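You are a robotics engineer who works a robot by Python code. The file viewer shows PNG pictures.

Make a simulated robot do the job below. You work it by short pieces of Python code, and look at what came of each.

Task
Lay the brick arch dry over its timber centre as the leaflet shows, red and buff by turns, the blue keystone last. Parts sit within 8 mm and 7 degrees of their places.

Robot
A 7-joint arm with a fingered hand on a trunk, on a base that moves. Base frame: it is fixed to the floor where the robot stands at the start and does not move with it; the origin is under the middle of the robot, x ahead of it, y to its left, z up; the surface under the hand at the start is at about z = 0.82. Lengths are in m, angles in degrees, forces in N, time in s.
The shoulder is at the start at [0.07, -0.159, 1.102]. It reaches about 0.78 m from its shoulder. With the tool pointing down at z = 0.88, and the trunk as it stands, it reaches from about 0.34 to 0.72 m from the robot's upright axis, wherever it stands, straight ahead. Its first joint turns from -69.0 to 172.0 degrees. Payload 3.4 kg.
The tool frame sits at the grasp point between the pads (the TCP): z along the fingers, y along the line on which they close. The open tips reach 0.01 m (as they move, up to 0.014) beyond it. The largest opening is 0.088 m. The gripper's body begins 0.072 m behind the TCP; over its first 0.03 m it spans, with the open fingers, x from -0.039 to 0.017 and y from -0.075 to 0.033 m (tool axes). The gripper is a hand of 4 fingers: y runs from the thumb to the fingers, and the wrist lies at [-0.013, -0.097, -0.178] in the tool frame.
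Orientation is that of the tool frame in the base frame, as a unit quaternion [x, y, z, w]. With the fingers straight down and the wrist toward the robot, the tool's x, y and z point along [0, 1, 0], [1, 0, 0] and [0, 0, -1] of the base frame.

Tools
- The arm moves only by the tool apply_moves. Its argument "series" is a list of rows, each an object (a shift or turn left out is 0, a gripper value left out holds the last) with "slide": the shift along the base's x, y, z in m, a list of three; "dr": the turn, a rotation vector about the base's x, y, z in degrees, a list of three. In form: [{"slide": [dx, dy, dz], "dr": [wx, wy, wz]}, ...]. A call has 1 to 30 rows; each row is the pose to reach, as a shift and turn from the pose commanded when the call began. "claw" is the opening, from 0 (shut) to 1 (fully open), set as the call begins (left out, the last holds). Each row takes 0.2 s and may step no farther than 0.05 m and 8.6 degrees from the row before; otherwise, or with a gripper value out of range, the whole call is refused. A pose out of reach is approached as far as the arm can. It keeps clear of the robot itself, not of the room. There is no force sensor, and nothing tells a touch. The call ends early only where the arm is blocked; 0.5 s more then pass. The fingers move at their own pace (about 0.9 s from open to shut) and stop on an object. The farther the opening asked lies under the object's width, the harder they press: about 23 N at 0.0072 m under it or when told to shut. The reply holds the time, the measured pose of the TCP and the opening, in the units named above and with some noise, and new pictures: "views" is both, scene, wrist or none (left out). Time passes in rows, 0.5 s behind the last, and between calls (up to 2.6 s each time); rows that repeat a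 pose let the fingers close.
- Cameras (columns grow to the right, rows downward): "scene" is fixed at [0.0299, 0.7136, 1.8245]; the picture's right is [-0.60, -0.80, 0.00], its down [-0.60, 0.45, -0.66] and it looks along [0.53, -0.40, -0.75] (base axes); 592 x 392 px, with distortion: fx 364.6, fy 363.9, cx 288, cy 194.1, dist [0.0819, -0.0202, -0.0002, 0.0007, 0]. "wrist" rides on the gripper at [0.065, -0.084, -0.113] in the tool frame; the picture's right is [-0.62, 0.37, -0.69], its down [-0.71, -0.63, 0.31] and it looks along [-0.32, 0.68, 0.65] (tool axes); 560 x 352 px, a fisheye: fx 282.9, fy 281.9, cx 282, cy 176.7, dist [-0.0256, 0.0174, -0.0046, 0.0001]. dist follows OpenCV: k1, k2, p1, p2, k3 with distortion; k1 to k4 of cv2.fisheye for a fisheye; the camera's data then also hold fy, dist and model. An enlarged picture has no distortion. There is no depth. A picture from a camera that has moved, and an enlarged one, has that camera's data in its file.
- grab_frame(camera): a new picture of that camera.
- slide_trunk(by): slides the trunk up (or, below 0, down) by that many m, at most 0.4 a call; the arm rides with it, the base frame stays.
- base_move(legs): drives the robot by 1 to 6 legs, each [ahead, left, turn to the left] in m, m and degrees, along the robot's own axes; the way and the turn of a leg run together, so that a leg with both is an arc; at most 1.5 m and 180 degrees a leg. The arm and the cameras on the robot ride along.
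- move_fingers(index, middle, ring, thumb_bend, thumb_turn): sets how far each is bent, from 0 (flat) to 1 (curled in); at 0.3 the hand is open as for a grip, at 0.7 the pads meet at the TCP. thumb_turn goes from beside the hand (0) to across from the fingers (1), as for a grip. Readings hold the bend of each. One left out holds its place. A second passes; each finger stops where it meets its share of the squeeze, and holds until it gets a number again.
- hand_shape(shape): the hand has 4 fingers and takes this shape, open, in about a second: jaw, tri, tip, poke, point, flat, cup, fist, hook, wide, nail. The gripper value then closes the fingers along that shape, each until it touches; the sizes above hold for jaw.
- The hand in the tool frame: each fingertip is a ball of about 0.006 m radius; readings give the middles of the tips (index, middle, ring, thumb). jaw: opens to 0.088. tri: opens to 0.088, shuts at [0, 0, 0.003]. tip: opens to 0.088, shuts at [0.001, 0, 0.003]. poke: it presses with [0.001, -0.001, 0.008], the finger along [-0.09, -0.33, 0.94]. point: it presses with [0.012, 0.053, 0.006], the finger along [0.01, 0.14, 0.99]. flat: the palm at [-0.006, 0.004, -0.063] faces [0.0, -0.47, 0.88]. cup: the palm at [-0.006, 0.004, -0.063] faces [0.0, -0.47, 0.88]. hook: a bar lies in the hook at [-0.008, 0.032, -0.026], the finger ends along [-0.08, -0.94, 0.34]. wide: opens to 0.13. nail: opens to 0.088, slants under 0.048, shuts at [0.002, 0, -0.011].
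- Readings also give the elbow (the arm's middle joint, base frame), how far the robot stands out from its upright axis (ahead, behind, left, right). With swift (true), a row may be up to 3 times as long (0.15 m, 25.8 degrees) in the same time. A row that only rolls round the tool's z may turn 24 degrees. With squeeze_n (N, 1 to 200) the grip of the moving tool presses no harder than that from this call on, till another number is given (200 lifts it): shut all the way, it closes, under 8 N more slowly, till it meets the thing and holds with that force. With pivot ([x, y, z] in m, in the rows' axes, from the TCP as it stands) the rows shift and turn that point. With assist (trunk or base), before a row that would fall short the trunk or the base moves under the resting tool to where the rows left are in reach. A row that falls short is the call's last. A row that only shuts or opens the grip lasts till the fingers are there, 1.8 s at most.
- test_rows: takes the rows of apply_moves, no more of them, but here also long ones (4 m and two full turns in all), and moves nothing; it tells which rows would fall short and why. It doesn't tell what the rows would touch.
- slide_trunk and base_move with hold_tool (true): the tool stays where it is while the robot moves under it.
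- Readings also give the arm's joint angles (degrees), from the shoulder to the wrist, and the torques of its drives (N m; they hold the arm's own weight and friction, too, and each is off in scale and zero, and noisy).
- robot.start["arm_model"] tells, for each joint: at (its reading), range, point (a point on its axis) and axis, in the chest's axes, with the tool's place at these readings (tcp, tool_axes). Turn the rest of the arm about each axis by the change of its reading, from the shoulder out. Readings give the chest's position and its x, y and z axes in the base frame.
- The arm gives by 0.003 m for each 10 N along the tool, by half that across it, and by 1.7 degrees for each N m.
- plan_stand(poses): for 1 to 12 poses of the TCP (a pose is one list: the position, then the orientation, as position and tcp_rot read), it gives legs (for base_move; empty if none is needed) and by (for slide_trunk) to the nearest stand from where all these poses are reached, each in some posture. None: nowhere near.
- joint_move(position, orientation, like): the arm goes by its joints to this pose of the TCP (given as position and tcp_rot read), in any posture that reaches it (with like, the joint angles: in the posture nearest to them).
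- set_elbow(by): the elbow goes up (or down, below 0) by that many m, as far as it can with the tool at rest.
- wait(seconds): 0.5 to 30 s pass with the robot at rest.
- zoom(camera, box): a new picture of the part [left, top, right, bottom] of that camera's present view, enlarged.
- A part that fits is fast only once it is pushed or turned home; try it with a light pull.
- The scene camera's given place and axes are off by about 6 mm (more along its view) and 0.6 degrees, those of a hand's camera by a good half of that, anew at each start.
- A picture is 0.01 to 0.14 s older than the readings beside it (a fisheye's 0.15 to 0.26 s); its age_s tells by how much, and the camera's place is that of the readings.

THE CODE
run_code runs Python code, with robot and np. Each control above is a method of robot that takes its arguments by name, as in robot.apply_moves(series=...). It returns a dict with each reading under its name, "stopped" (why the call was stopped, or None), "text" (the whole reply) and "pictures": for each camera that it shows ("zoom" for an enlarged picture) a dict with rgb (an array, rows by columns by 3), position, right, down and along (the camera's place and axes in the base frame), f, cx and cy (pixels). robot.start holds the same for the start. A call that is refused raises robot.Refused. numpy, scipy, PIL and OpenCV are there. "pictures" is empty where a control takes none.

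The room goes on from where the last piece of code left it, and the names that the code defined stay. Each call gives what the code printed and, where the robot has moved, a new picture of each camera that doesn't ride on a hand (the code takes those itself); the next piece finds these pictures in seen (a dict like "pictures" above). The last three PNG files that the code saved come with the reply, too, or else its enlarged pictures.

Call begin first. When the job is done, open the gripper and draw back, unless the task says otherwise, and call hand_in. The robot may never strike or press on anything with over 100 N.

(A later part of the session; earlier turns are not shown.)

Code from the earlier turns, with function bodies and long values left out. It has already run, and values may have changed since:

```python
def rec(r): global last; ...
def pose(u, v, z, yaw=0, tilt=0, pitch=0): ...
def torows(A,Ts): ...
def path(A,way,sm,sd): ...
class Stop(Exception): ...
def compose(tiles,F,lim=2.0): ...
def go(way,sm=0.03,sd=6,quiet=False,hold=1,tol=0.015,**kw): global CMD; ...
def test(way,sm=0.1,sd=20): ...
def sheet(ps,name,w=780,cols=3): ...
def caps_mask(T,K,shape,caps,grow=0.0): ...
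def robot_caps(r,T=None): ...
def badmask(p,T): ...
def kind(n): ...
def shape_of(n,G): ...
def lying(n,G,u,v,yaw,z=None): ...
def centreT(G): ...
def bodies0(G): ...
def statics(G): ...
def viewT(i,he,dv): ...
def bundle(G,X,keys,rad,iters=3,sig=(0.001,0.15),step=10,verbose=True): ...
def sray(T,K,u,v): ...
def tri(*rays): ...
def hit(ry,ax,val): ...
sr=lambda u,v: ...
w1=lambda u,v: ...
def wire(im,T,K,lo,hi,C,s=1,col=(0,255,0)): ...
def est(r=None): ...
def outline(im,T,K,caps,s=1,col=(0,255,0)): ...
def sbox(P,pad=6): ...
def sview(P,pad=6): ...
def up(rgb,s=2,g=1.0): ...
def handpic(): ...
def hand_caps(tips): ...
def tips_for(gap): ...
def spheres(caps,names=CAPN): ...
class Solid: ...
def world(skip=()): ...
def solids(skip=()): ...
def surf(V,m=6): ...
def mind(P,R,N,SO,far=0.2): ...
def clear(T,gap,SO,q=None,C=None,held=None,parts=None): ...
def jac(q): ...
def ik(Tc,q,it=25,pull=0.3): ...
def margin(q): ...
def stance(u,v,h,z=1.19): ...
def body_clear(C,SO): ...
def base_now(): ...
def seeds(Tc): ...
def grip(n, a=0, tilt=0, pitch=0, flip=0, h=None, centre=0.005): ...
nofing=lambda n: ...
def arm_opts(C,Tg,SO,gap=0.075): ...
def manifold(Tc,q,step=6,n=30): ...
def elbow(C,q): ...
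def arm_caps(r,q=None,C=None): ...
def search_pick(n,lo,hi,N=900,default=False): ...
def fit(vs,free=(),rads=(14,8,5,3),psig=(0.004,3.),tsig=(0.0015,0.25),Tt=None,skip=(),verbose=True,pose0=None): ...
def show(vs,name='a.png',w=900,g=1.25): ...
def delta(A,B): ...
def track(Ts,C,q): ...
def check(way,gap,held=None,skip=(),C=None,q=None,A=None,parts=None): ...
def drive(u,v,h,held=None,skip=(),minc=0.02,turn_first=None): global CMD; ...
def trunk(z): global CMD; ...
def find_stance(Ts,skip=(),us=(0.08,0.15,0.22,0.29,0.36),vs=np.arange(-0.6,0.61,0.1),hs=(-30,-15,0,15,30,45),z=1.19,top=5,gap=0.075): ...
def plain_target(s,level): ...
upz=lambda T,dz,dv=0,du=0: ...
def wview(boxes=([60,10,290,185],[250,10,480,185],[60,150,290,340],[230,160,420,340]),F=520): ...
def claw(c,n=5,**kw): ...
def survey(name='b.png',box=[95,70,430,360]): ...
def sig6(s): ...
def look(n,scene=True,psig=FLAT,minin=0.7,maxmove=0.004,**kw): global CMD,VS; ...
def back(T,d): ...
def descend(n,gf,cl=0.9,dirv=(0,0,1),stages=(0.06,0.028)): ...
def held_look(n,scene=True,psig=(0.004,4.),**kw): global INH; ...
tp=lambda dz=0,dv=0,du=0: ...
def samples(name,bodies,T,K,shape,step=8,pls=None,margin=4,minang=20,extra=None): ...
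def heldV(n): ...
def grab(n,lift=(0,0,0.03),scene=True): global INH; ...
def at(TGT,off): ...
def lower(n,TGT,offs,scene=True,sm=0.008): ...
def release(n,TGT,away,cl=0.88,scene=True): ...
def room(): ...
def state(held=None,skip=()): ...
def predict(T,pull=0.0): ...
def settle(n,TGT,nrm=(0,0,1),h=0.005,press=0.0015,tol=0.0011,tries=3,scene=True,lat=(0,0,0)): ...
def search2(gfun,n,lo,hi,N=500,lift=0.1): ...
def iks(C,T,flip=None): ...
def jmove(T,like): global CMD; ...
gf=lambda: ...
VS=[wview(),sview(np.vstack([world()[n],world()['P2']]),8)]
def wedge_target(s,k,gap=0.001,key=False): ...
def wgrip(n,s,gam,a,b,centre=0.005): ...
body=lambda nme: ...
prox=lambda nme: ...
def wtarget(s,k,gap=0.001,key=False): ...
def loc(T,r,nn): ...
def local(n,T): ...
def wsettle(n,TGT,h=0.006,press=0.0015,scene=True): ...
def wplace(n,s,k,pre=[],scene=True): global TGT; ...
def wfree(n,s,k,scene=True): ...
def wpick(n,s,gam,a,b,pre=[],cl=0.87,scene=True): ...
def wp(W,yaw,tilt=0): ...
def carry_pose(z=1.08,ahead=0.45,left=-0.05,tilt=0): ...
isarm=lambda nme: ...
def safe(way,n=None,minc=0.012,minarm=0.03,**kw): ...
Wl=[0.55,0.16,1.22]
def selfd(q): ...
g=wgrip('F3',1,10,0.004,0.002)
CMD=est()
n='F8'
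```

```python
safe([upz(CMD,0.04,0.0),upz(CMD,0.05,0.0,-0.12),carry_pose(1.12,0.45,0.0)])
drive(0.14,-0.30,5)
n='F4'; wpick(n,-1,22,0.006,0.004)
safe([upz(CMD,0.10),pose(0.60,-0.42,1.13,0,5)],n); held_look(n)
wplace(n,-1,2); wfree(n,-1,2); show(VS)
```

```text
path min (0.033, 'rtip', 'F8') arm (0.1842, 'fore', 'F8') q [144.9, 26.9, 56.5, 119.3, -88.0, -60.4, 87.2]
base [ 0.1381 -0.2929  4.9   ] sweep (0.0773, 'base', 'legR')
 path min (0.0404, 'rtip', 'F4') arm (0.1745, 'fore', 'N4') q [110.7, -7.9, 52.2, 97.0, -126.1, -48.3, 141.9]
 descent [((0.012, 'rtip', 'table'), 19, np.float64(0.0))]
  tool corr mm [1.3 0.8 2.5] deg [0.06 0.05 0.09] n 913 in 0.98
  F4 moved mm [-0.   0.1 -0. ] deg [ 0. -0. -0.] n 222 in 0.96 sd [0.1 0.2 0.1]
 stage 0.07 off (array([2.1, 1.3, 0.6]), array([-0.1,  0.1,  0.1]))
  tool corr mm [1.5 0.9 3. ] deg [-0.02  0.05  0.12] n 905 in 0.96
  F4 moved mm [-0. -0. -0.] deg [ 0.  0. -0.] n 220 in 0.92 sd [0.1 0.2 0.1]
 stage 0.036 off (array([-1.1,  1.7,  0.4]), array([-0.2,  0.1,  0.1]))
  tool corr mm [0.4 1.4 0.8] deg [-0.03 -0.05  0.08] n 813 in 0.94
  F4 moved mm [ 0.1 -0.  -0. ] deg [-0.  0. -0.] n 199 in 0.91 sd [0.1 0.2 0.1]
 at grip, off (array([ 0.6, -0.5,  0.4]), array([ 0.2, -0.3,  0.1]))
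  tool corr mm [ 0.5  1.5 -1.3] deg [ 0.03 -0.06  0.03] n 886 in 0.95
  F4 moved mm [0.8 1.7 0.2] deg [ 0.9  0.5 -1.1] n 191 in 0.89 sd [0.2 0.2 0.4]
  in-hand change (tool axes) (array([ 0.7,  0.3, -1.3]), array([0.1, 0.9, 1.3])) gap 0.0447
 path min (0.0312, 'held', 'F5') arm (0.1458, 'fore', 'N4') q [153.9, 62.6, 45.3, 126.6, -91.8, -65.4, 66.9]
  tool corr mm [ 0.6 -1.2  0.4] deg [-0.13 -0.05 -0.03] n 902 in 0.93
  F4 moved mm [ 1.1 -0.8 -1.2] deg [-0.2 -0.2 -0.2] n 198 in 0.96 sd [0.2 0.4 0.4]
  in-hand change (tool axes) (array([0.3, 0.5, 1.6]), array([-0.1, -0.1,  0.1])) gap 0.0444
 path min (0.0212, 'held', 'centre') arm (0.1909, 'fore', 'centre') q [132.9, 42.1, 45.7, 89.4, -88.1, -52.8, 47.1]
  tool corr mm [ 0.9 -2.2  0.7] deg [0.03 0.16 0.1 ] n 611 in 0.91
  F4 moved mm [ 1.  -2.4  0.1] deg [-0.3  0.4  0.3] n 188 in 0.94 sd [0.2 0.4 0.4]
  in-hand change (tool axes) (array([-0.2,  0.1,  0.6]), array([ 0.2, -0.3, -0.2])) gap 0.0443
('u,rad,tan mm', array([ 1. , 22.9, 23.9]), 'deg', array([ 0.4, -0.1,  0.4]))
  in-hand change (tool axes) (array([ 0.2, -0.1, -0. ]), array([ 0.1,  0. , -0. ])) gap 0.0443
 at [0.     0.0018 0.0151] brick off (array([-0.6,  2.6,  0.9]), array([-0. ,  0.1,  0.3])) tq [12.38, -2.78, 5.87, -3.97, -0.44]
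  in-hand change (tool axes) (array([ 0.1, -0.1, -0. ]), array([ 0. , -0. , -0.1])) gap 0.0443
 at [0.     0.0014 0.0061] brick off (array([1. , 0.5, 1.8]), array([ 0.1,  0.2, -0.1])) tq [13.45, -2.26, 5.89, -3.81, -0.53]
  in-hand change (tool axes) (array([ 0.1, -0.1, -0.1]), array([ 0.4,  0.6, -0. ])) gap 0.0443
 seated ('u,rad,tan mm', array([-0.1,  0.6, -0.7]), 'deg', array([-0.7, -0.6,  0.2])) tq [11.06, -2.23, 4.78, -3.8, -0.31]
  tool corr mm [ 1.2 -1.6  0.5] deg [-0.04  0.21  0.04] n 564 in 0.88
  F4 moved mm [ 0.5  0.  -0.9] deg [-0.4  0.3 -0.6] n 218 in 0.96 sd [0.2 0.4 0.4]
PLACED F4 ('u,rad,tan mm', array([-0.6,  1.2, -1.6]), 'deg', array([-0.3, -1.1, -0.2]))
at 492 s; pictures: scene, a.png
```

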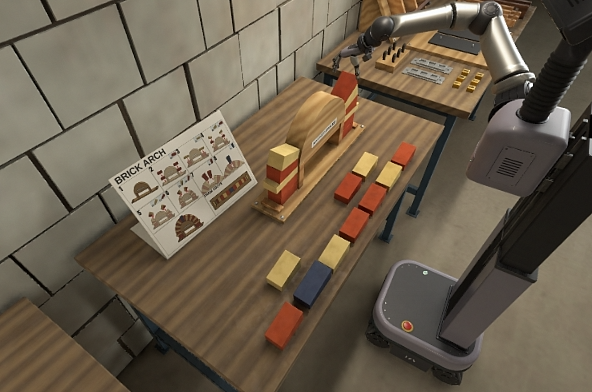

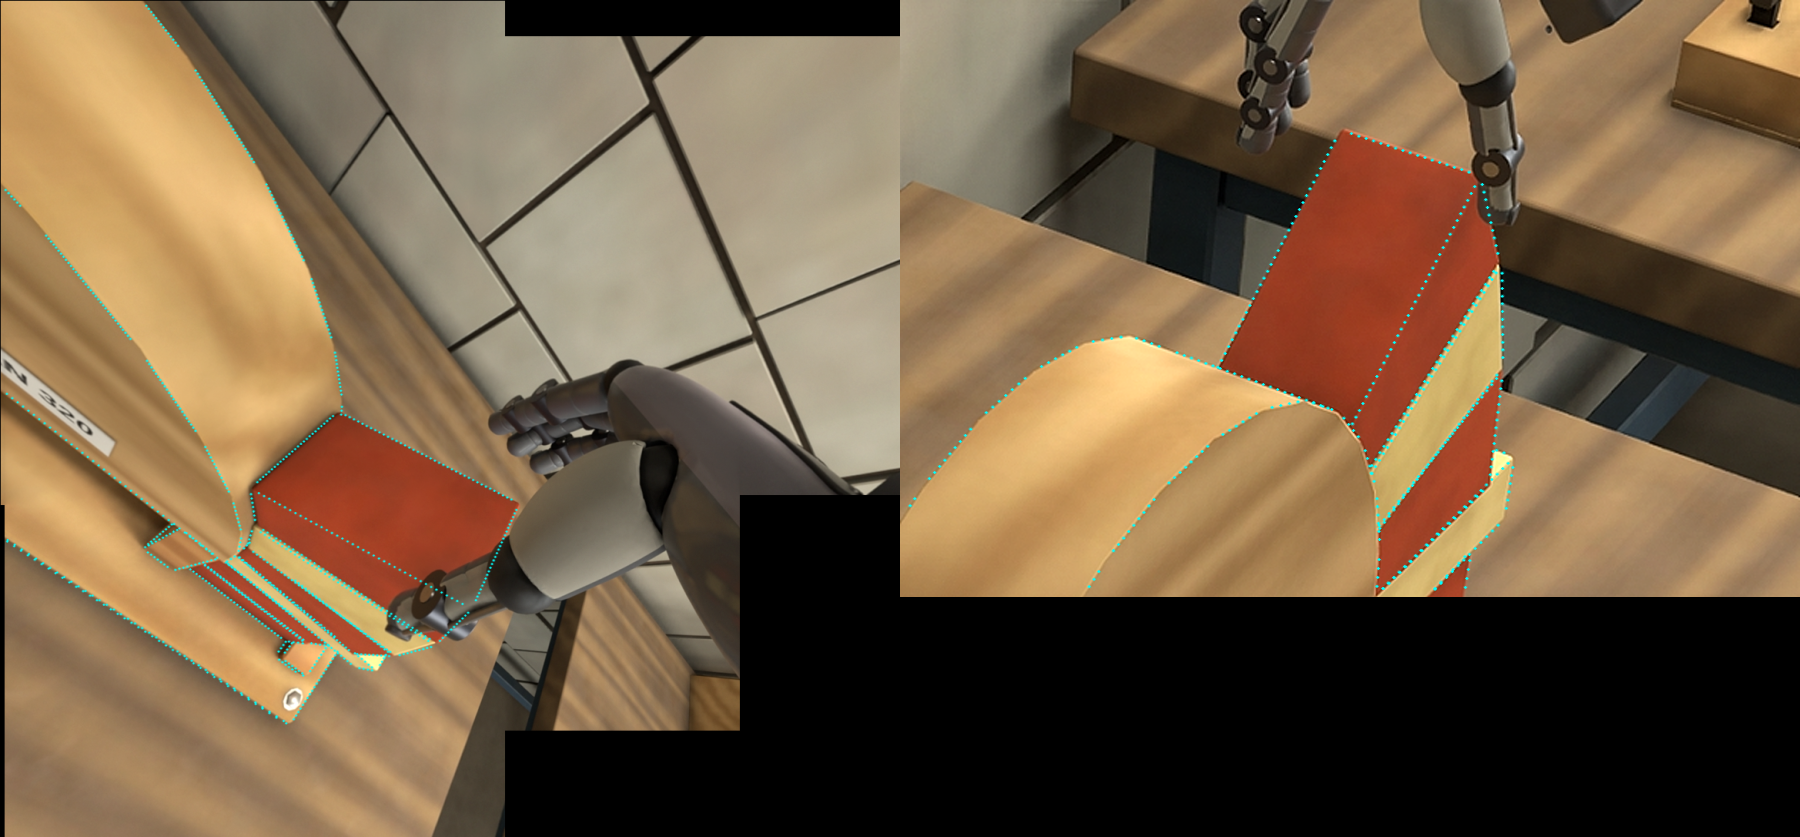

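```python
safe([upz(CMD,0.04,0.0),upz(CMD,0.05,0.0,-0.13),carry_pose(1.12,0.43,0.0)])
drive(0.15,0.0,40)
Wl=[0.52,0.24,1.21]
n='N1'; wpick(n,1,22,0.006,0.004,pre=[wp(Wl,y,t_) for y,t_ in ((50,0),(100,-15),(145,-22))]); state(skip=[n]); show(VS)
```

```text
path min (0.0308, 'rtip', 'F4') arm (0.1852, 'fore', 'F4') q [146.1, 27.3, 57.9, 123.7, -88.2, -62.1, 91.4]
base [ 0.1526 -0.0143 40.1   ] sweep (0.1075, 'rprox', 'centre')
 path min (0.0437, 'itip', 'N1') arm (0.144, 'upper', 'F3') q [85.2, 27.7, 79.5, 80.0, -49.7, -60.3, -110.4]
 descent [((0.014, 'itip', 'table'), 46, np.float64(0.0))]
  tool corr mm [-0.8 -1.3  1.3] deg [0.12 0.04 0.  ] n 147 in 1.00
  N1 moved mm [ 0.1  0.2 -0. ] deg [-0.   0.   0.1] n 273 in 0.99 sd [0.1 0.2 0.1]
 stage 0.07 off (array([-1.7, -0.5,  3.9]), array([ 0.2,  0.2, -0. ]))
  tool corr mm [-1.4 -0.4  0.3] deg [ 0.09  0.03 -0.01] n 197 in 1.00
  N1 moved mm [-0.   0.1  0. ] deg [-0.   0.  -0.1] n 235 in 0.99 sd [0.1 0.2 0.1]
 stage 0.036 off (array([ 0.1, -1.1, -3.6]), array([-0.3,  0.1,  0. ]))
  tool corr mm [-1.6 -1.3  0. ] deg [-0.03 -0.03  0.04] n 232 in 1.00
  N1 moved mm [-0.  -0.1  0. ] deg [0.  0.  0.1] n 245 in 1.00 sd [0.1 0.2 0.1]
 at grip, off (array([-0.4,  1.6,  1.2]), array([-0.1, -0.3, -0.1]))
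  tool corr mm [-1.4 -0.9 -1.3] deg [0.06 0.05 0.07] n 196 in 1.00
  N1 moved mm [-1.5 -2.1 -1. ] deg [ 0.1  1.2 -2.2] n 213 in 1.00 sd [0.2 0.2 0.4]
  in-hand change (tool axes) (array([ 1. ,  0.1, -0.6]), array([-0.2, -0.1,  2.5])) gap 0.0448
  tcp [0.489  0.3444 0.8744] elbow [0.5647 0.0081 1.1303] chest z 1.184 arm (0.1296, 'upper', 'F3') hand (0.0832, 'cam', 'F2') q [79.5, 25.4, 80.0, 75.1, -52.5, -59.0, -113.8]
at 518 s; pictures: scene, a.png
```

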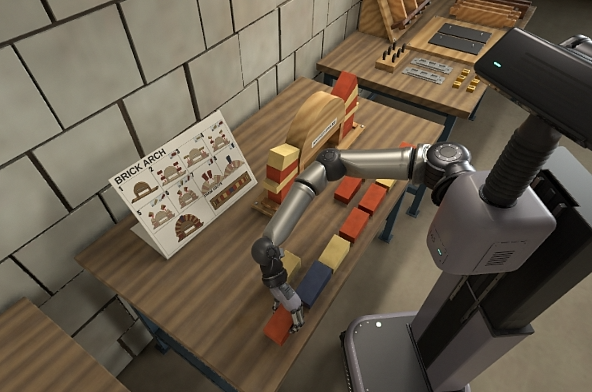

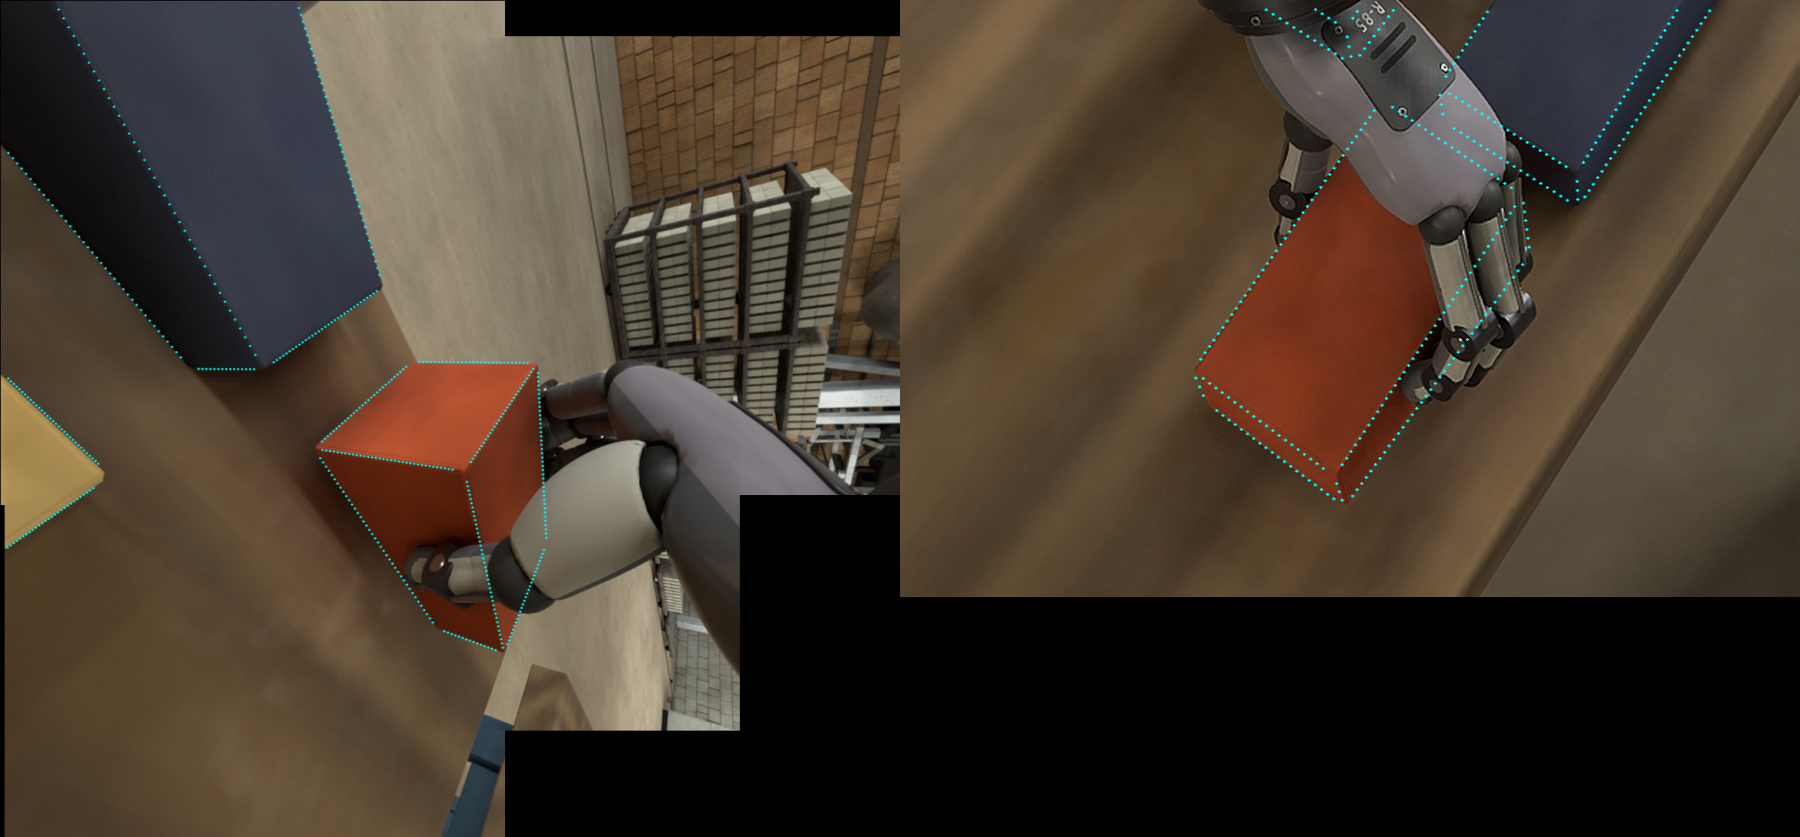

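```python
s10=open('lib10.py').read().replace("def wtarget(s,k,gap=0.001,","def wtarget(s,k,gap=0.0005,"); open('lib10.py','w').write(s10); exec(s10)
safe([upz(CMD,0.09)]+[wp(Wl,y,t_) for y,t_ in ((145,-22),(100,-18),(50,-10))]+[pose(0.66,0.12,1.12,10,0)],n); held_look(n)
wplace(n,1,2); wfree(n,1,2); show(VS)
```

```text
path min (0.0313, 'held', 'N2') arm (0.1333, 'upper', 'F3') q [156.7, 55.2, 35.2, 119.8, -96.3, -73.5, 83.9]
  tool corr mm [0.4 1.3 0.1] deg [0.15 0.25 0.16] n 461 in 0.95
  N1 moved mm [ 1.1 -0.4 -0.6] deg [-0.2  0.5  1.7] n 256 in 0.87 sd [0.3 0.3 0.4]
  in-hand change (tool axes) (array([-1.8,  0.4,  0.7]), array([ 0.3, -0.3, -1.6])) gap 0.0443
 path min (0.0207, 'held', 'centre') arm (0.1524, 'fore', 'centre') q [150.7, 95.2, 50.9, 110.8, -115.9, -88.5, 52.8]
  tool corr mm [3.4 1.  1.2] deg [-0.06  0.18 -0.12] n 692 in 0.91
  N1 moved mm [3.3 1.5 0.5] deg [-0.4  0.4  0.2] n 229 in 0.79 sd [0.3 0.3 0.3]
  in-hand change (tool axes) (array([ 0.5, -0. ,  0.6]), array([ 0.3, -0.3, -0.3])) gap 0.0442
('u,rad,tan mm', array([ 2. , 21.8, 28.7]), 'deg', array([-0.7,  0.6,  0. ]))
  in-hand change (tool axes) (array([ 0.1, -0.5, -0.6]), array([-0.3, -0.1, -0.1])) gap 0.0442
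 at [-0.     -0.0018  0.0151] brick off (array([-0.4, -0.9,  1.5]), array([-0.2, -0.6, -0.1])) tq [5.47, -9.33, 6.73, 0.25, -0.62]
  in-hand change (tool axes) (array([ 0.6,  0.2, -0. ]), array([ 0.1, -0.1,  1.1])) gap 0.0448
 at [-0.     -0.0014  0.0061] brick off (array([-0.6,  0.2, -1.9]), array([ 0. ,  0.1, -1.1])) tq [5.61, -9.93, 6.4, 0.21, -0.63]
  in-hand change (tool axes) (array([ 0.1, -0. , -0.1]), array([-0.1, -0.2,  0.2])) gap 0.0444
 seated ('u,rad,tan mm', array([-0.2, -0.3, -0.2]), 'deg', array([-0.1, -0.7, -1.1])) tq [4.79, -9.35, 5.65, 0.8, -0.2]
  tool corr mm [ 0.6 -0.4  1. ] deg [0.06 0.15 0.06] n 670 in 0.91
  N1 moved mm [-0.3 -0.2 -0.5] deg [-0.1  0.7  0.2] n 296 in 0.95 sd [0.2 0.3 0.3]
PLACED N1 ('u,rad,tan mm', array([-0.5, -0.2, -1.4]), 'deg', array([-0.2, -0. , -1.3]))
at 538 s; pictures: scene, a.png
```

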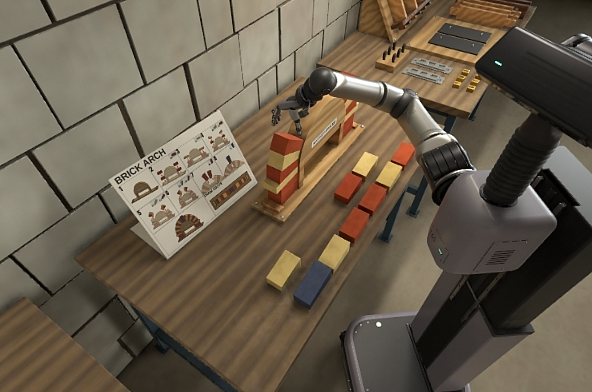

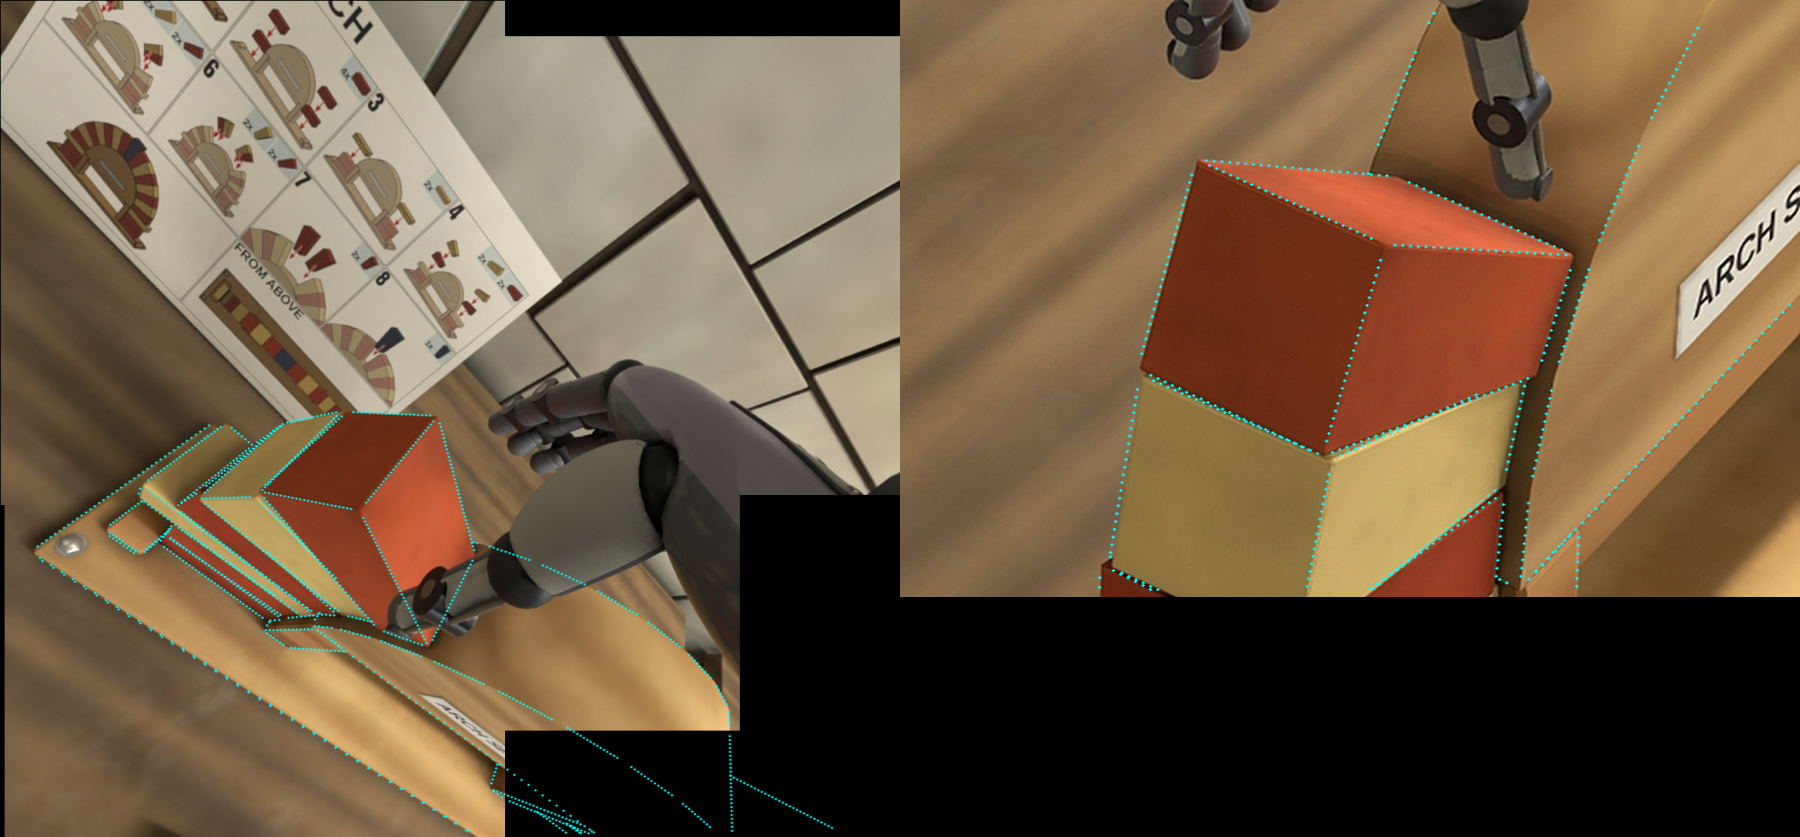

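```python
safe([upz(CMD,0.03,0.0),upz(CMD,0.03,0.12,-0.08)])
Wl=[0.54,0.22,1.21]
n='F2'; wpick(n,1,30,0.008,0.005,pre=[wp(Wl,y,t_) for y,t_ in ((50,0),(100,-18),(145,-30))]); state(skip=[n]); print(last['fingertips']); show(VS)
```

```text
path min (0.0313, 'itip', 'N1') arm (0.1645, 'fore', 'centre') q [149.7, 73.9, 53.4, 120.1, -103.1, -92.7, 79.6]
 path min (0.0438, 'itip', 'F2') arm (0.0712, 'fore', 'N1') q [85.4, 56.6, 78.9, 91.8, -44.3, -65.5, -131.4]
 descent [((0.0109, 'iprox', 'N2'), 28, np.float64(0.0))]
  tool corr mm [-1.6 -1.3 -1. ] deg [ 0.02 -0.05 -0.04] n 276 in 1.00
  F2 moved mm [ 0.   0.1 -0. ] deg [-0.   0.  -0.1] n 299 in 1.00 sd [0.1 0.2 0.1]
 stage 0.07 off (array([-3.7,  1.3,  0.2]), array([0.5, 0.3, 0.1]))
  tool corr mm [-2.1 -0.5 -0.2] deg [0.18 0.01 0.04] n 246 in 1.00
  F2 moved mm [ 0. -0. -0.] deg [-0.  0. -0.] n 269 in 1.00 sd [0.1 0.2 0.1]
 stage 0.036 off (array([-1.3, -1.3, -0.2]), array([-0.3,  0. ,  0.1]))
  tool corr mm [-2.2 -0.9 -1.2] deg [-0.06 -0.14 -0.01] n 217 in 1.00
  F2 moved mm [-0.  0. -0.] deg [0. 0. 0.] n 231 in 0.99 sd [0.2 0.2 0.1]
 at grip, off (array([2.4, 0.1, 0.2]), array([-0.2, -0.5, -0.5]))
  tool corr mm [-0.7 -0.9 -1.9] deg [ 0.01 -0.1  -0.04] n 226 in 1.00
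  F2 moved mm [-0.9 -1.6 -2. ] deg [ 0.2  1.5 -0.3] n 221 in 1.00 sd [0.2 0.2 0.4]
  in-hand change (tool axes) (array([ 0.7,  0.3, -0.2]), array([-1.3, -0.1,  1. ])) gap 0.0476
  tcp [0.5859 0.2037 0.8752] elbow [ 0.5809 -0.1327  1.1383] chest z 1.175 arm (0.0601, 'fore', 'F3') hand (0.0591, 'cam', 'I1') q [80.5, 54.4, 77.9, 87.1, -44.8, -63.0, -136.4]
[[0.0051, 0.035, 0.0033], [-0.0097, 0.0347, 0.0039], [-0.0228, 0.0349, 0.0002], [0.0005, -0.0282, 0.0036]]
at 559 s; pictures: scene, a.png
```

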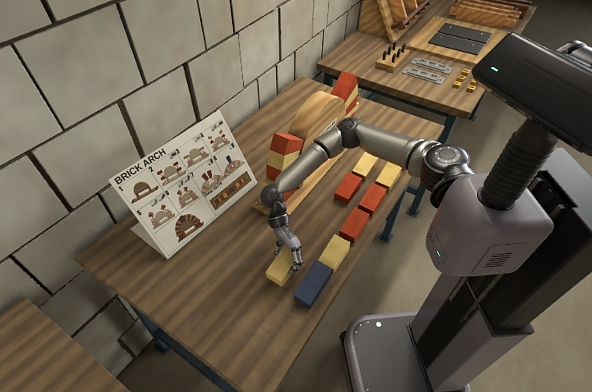

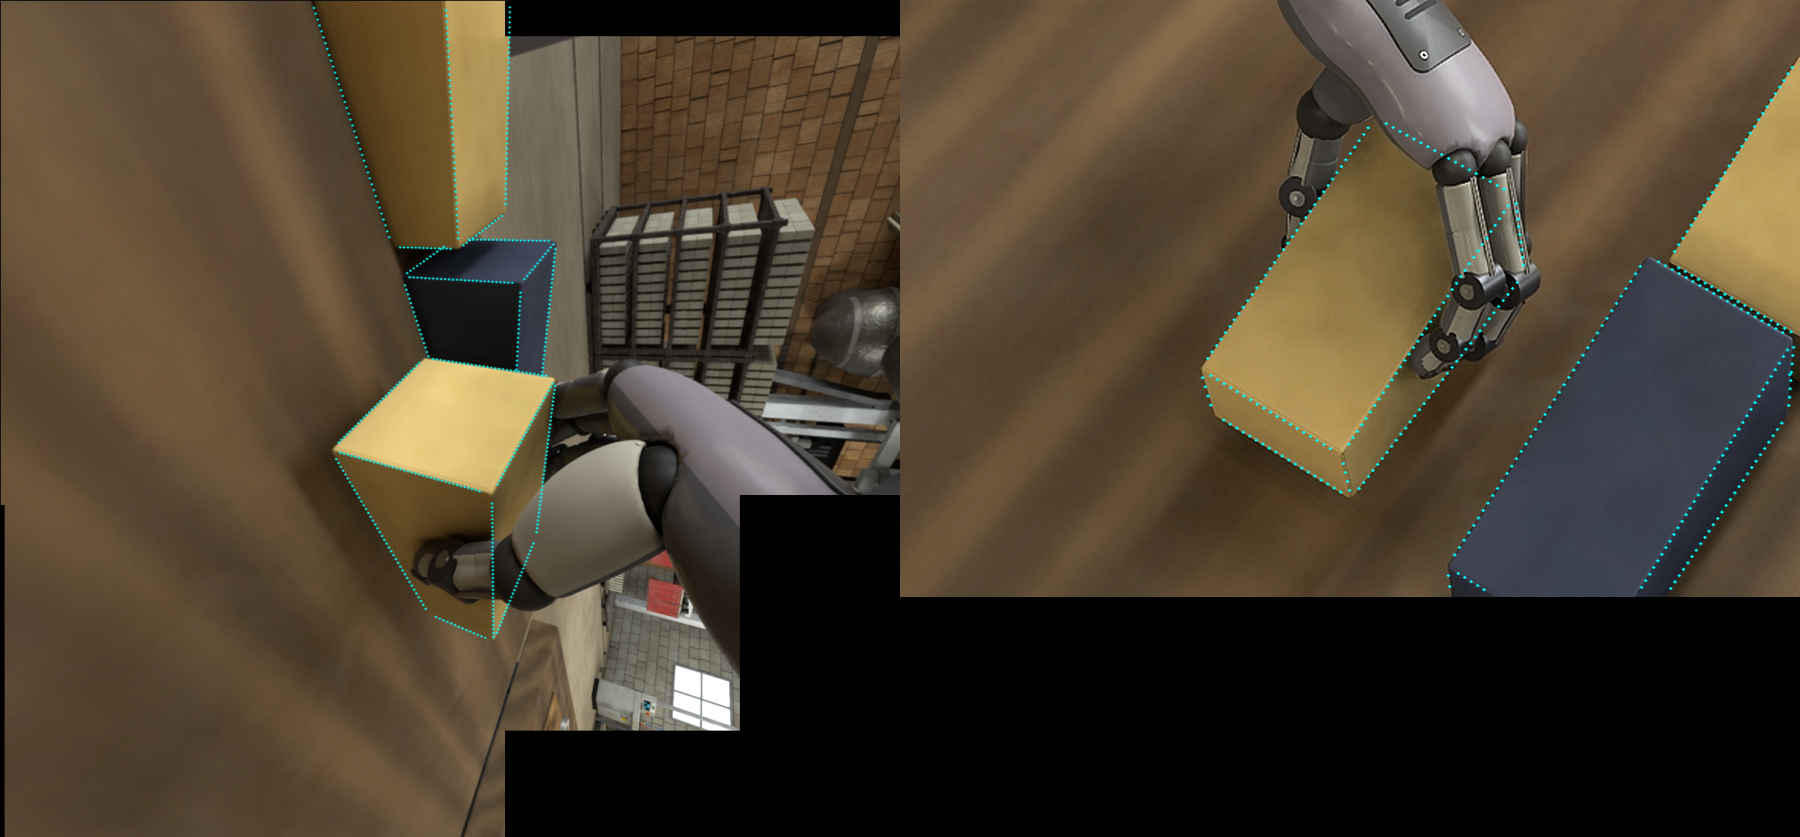

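```python
safe([upz(CMD,0.09,0.0,-0.01)]+[wp(Wl,y,t_) for y,t_ in ((145,-30),(100,-22),(50,-10))]+[pose(0.65,0.10,1.15,10,0)],n); held_look(n)
wplace(n,1,3); wfree(n,1,3); show(VS)
```

```text
path min (0.033, 'itip', 'N2') arm (0.0642, 'fore', 'F3') q [154.7, 62.1, 47.0, 120.3, -95.5, -84.6, 78.8]
  tool corr mm [1.5 1.2 0.3] deg [0.11 0.07 0.18] n 453 in 0.92
  F2 moved mm [ 2.4  0.1 -0.9] deg [-1.  -0.2  0.7] n 247 in 0.97 sd [0.3 0.4 0.4]
  in-hand change (tool axes) (array([-1.3,  0.7,  1.2]), array([-0.1, -1.2, -0.5])) gap 0.046
 path min (0.0141, 'held', 'N1') arm (0.1615, 'fore', 'centre') q [155.6, 98.3, 58.2, 105.3, -111.1, -95.2, 44.9]
  tool corr mm [ 2.1 -0.2  0.6] deg [ 0.07  0.15 -0.03] n 751 in 0.93
  F2 moved mm [2.3 0.1 0.2] deg [-0.3 -0.2 -0.3] n 230 in 0.88 sd [0.2 0.3 0.3]
  in-hand change (tool axes) (array([0.2, 0.2, 0.4]), array([-0.4, -0.3,  0.2])) gap 0.0461
('u,rad,tan mm', array([ 4.2, 16.8, 34.1]), 'deg', array([-0.5, -0.5, -0.4]))
  in-hand change (tool axes) (array([ 0.6, -0.2,  0. ]), array([0.3, 0.2, 0.9])) gap 0.046
 at [-0.     -0.0049  0.0144] brick off (array([-0.5,  1.5,  0.4]), array([ 0.3,  0.3, -1. ])) tq [5.24, -9.95, 6.7, 0.72, -0.38]
  in-hand change (tool axes) (array([-0. ,  0. , -0.1]), array([-0. ,  0. , -0.1])) gap 0.046
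 at [-0.     -0.0026  0.0057] brick off (array([-0.2,  0.9,  1.2]), array([ 0.1,  0.2, -0.2])) tq [5.18, -10.28, 6.1, 0.67, -0.37]
  in-hand change (tool axes) (array([-0.5,  0. , -0.2]), array([-0.1, -0. , -0.6])) gap 0.046
 at [-0.     -0.0026  0.0057] brick off (array([-0.6, -0.2, -0.5]), array([ 0. , -0.1,  0.6])) tq [5.34, -10.0, 6.54, 0.69, -0.43]
  in-hand change (tool axes) (array([-0.2,  0.3,  0.2]), array([-0.1, -0.2, -0.1])) gap 0.0459
 seated ('u,rad,tan mm', array([-0.2, -0.3, -0.3]), 'deg', array([-0.2,  0.3,  1.1])) tq [4.48, -10.23, 5.46, 0.25, -0.27]
  tool corr mm [ 1.8 -0.4  0.5] deg [ 0.08  0.19 -0.01] n 697 in 0.89
  F2 moved mm [-0.9 -0.2 -0.2] deg [-0.1 -0.4  0.3] n 247 in 0.98 sd [0.2 0.3 0.3]
PLACED F2 ('u,rad,tan mm', array([-1.1,  0. , -1.5]), 'deg', array([-0.3,  0.2,  1.6]))
at 580 s; pictures: scene, a.png
```

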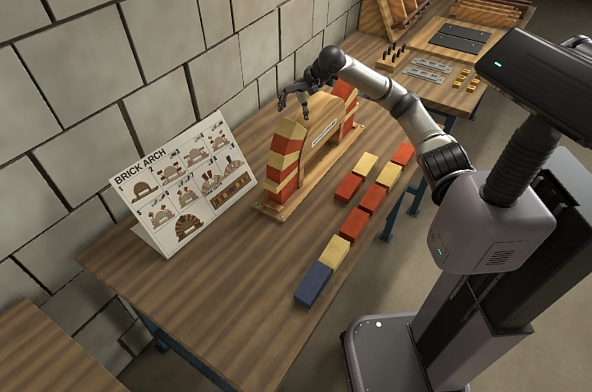

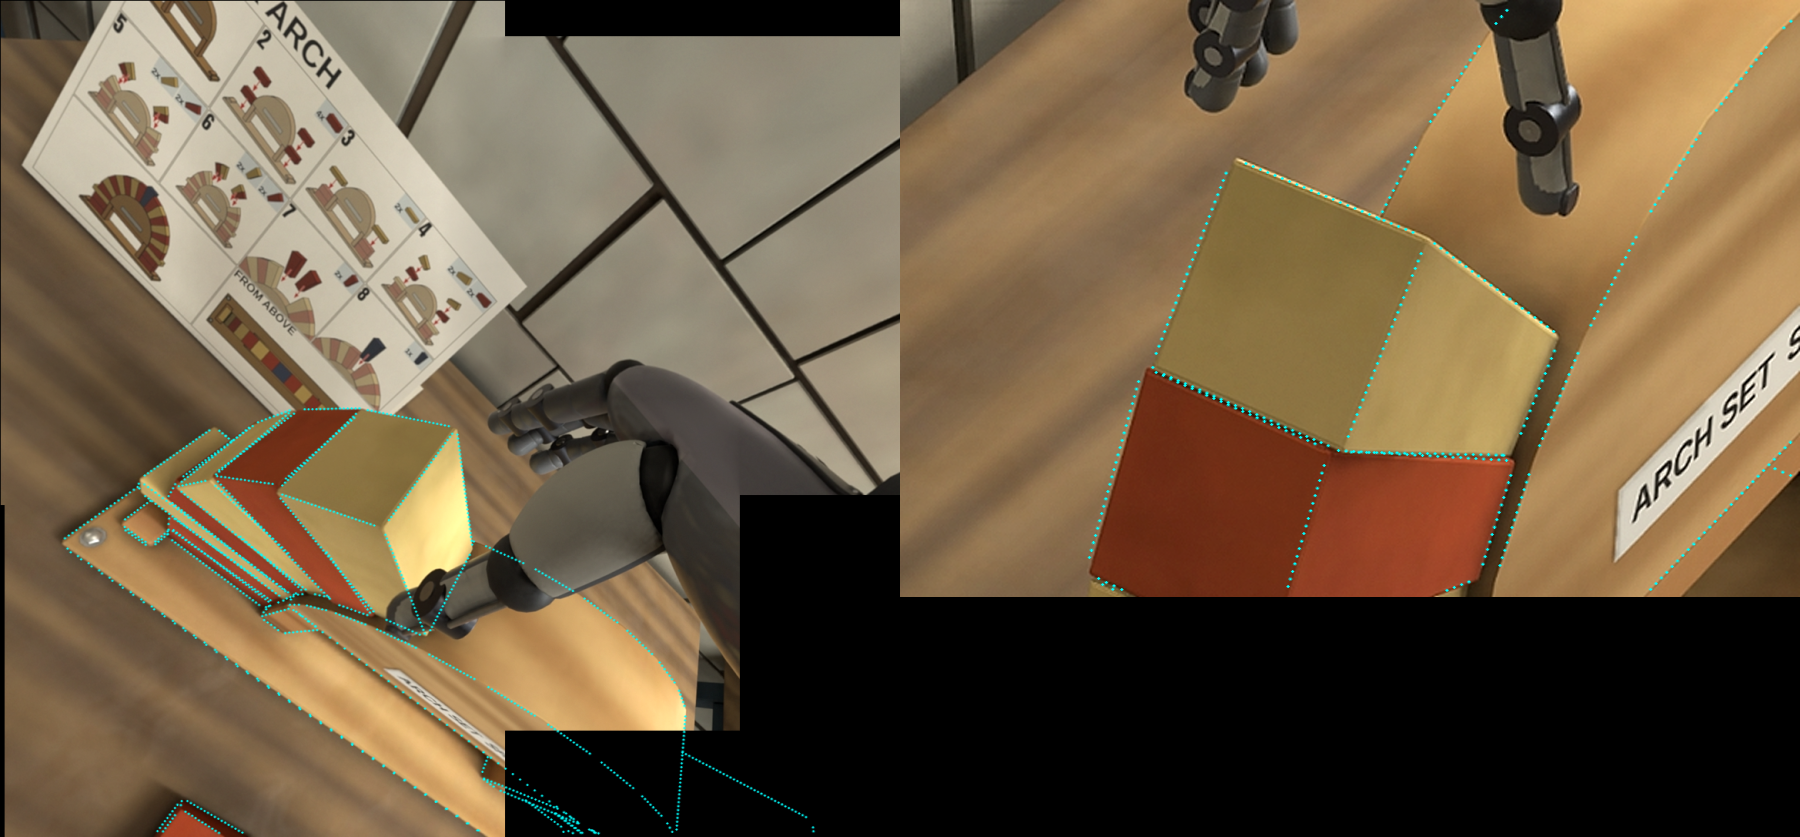

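```python
safe([upz(CMD,0.03,0.0),upz(CMD,0.03,0.02,-0.14),carry_pose(1.12,0.43,0.0)])
drive(0.13,-0.33,5); trunk(1.2)
n='F6'; wpick(n,-1,28,0.008,0.005)
safe([upz(CMD,0.10),pose(0.62,-0.40,1.16,0,0)],n); held_look(n)
wplace(n,-1,3); wfree(n,-1,3); show(VS)
```

```text
path min (0.024, 'itip', 'F2') arm (0.1595, 'upper', 'F2') q [128.3, 36.2, 75.2, 123.3, -97.0, -77.8, 88.0]
base [ 0.1255 -0.3295  4.7   ] sweep (0.11, 'rdist', 'centre')
 path min (0.0402, 'rtip', 'F6') arm (0.1709, 'fore', 'N6') q [93.6, 54.9, 60.1, 127.0, -153.2, -44.5, 117.4]
 descent [((0.0116, 'rtip', 'table'), 0, np.float64(0.0122))]
  tool corr mm [-0.8 -1.8  2.1] deg [-0.02  0.15 -0.08] n 1137 in 0.93
  F6 moved mm [-0.1 -0.2 -0. ] deg [ 0.  -0.  -0.1] n 214 in 0.96 sd [0.1 0.2 0.1]
 stage 0.07 off (array([ 0.5, -0.9,  4. ]), array([0. , 0.3, 0. ]))
  tool corr mm [-0.2 -1.4  1.8] deg [ 0.02  0.26 -0.03] n 1044 in 0.93
  F6 moved mm [ 0.2 -0.  -0. ] deg [-0.   0.   0.1] n 208 in 0.98 sd [0.1 0.2 0.1]
 stage 0.036 off (array([-0.9, -1. , -2.3]), array([-0. , -0.2, -0. ]))
  tool corr mm [ 0.7 -1.4  1.8] deg [ 0.02  0.11 -0.12] n 945 in 0.92
  F6 moved mm [ 0.1  0.  -0. ] deg [-0.  0.  0.] n 195 in 0.91 sd [0.1 0.2 0.1]
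 at grip, off (array([-0.6,  0.3, -0.5]), array([-0. , -0.2,  0. ]))
  tool corr mm [ 0.1 -1.  -1.2] deg [0.   0.29 0.06] n 1014 in 0.94
  F6 moved mm [-0.  -1.5 -1. ] deg [ 0.   1.2 -0.3] n 193 in 0.94 sd [0.2 0.2 0.3]
  in-hand change (tool axes) (array([-0.3, -0. , -0.4]), array([ 0.6, -0. ,  0.7])) gap 0.0453
 path min (0.0362, 'ttip', 'N6') arm (0.143, 'fore', 'N6') q [102.5, 50.9, 103.6, 116.1, -107.3, -93.9, 66.5]
  tool corr mm [ 1.1 -0.4 -0.5] deg [ 0.2   0.15 -0.09] n 763 in 0.95
  F6 moved mm [ 0.8 -0.3  0. ] deg [1.4 0.1 0.2] n 186 in 0.92 sd [0.2 0.4 0.4]
  in-hand change (tool axes) (array([ 0.1, -0.3, -0.5]), array([-0. ,  1.2, -0.2])) gap 0.0446
 path min (0.0208, 'held', 'centre') arm (0.1915, 'fore', 'F4') q [100.6, 33.8, 95.8, 80.0, -117.7, -84.1, 45.9]
  tool corr mm [ 2.4 -2.8  1.4] deg [0.02 0.17 0.01] n 645 in 0.92
  F6 moved mm [ 2.5 -1.7 -0.3] deg [-1.3 -0.2 -1. ] n 172 in 0.56 sd [0.3 0.5 0.6]
  in-hand change (tool axes) (array([1.4, 0.2, 1.5]), array([-0.2, -1.4,  1. ])) gap 0.0442
('u,rad,tan mm', array([-3.1, 21.1, 29.6]), 'deg', array([ 1.5, -0. , -0.9]))
  in-hand change (tool axes) (array([-0.2, -0.1, -0.4]), array([ 0. ,  0.1, -0.1])) gap 0.0442
 at [0.     0.0049 0.0144] brick off (array([ 1.4, -0.2, -0.6]), array([-0.1, -0.1,  0.1])) tq [14.03, 0.55, 6.86, -0.92, -0.62]
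  in-hand change (tool axes) (array([-0.3,  0.1, -0.2]), array([0. , 0.2, 0. ])) gap 0.0442
 at [0.     0.0026 0.0057] brick off (array([-0.7,  1. ,  0.9]), array([0.4, 0.2, 0. ])) tq [13.64, 0.31, 6.82, -0.45, -0.79]
  in-hand change (tool axes) (array([ 0.1, -0. , -0.2]), array([ 0.5, -0.3, -0.1])) gap 0.0442
 seated ('u,rad,tan mm', array([-0.1, -0.7,  1. ]), 'deg', array([-0.1, -0.4,  0.4])) tq [11.52, 0.45, 4.38, -1.18, -0.4]
  tool corr mm [ 1.5 -2.1  0.1] deg [-0.06  0.12  0.12] n 595 in 0.92
  F6 moved mm [-0.  0.  0.] deg [ 0.2  0.5 -0.6] n 241 in 0.99 sd [0.2 0.4 0.5]
PLACED F6 ('u,rad,tan mm', array([-0. , -0.2, -0.6]), 'deg', array([-0.3, -1.2,  0.4]))
at 614 s; pictures: scene, a.png
```

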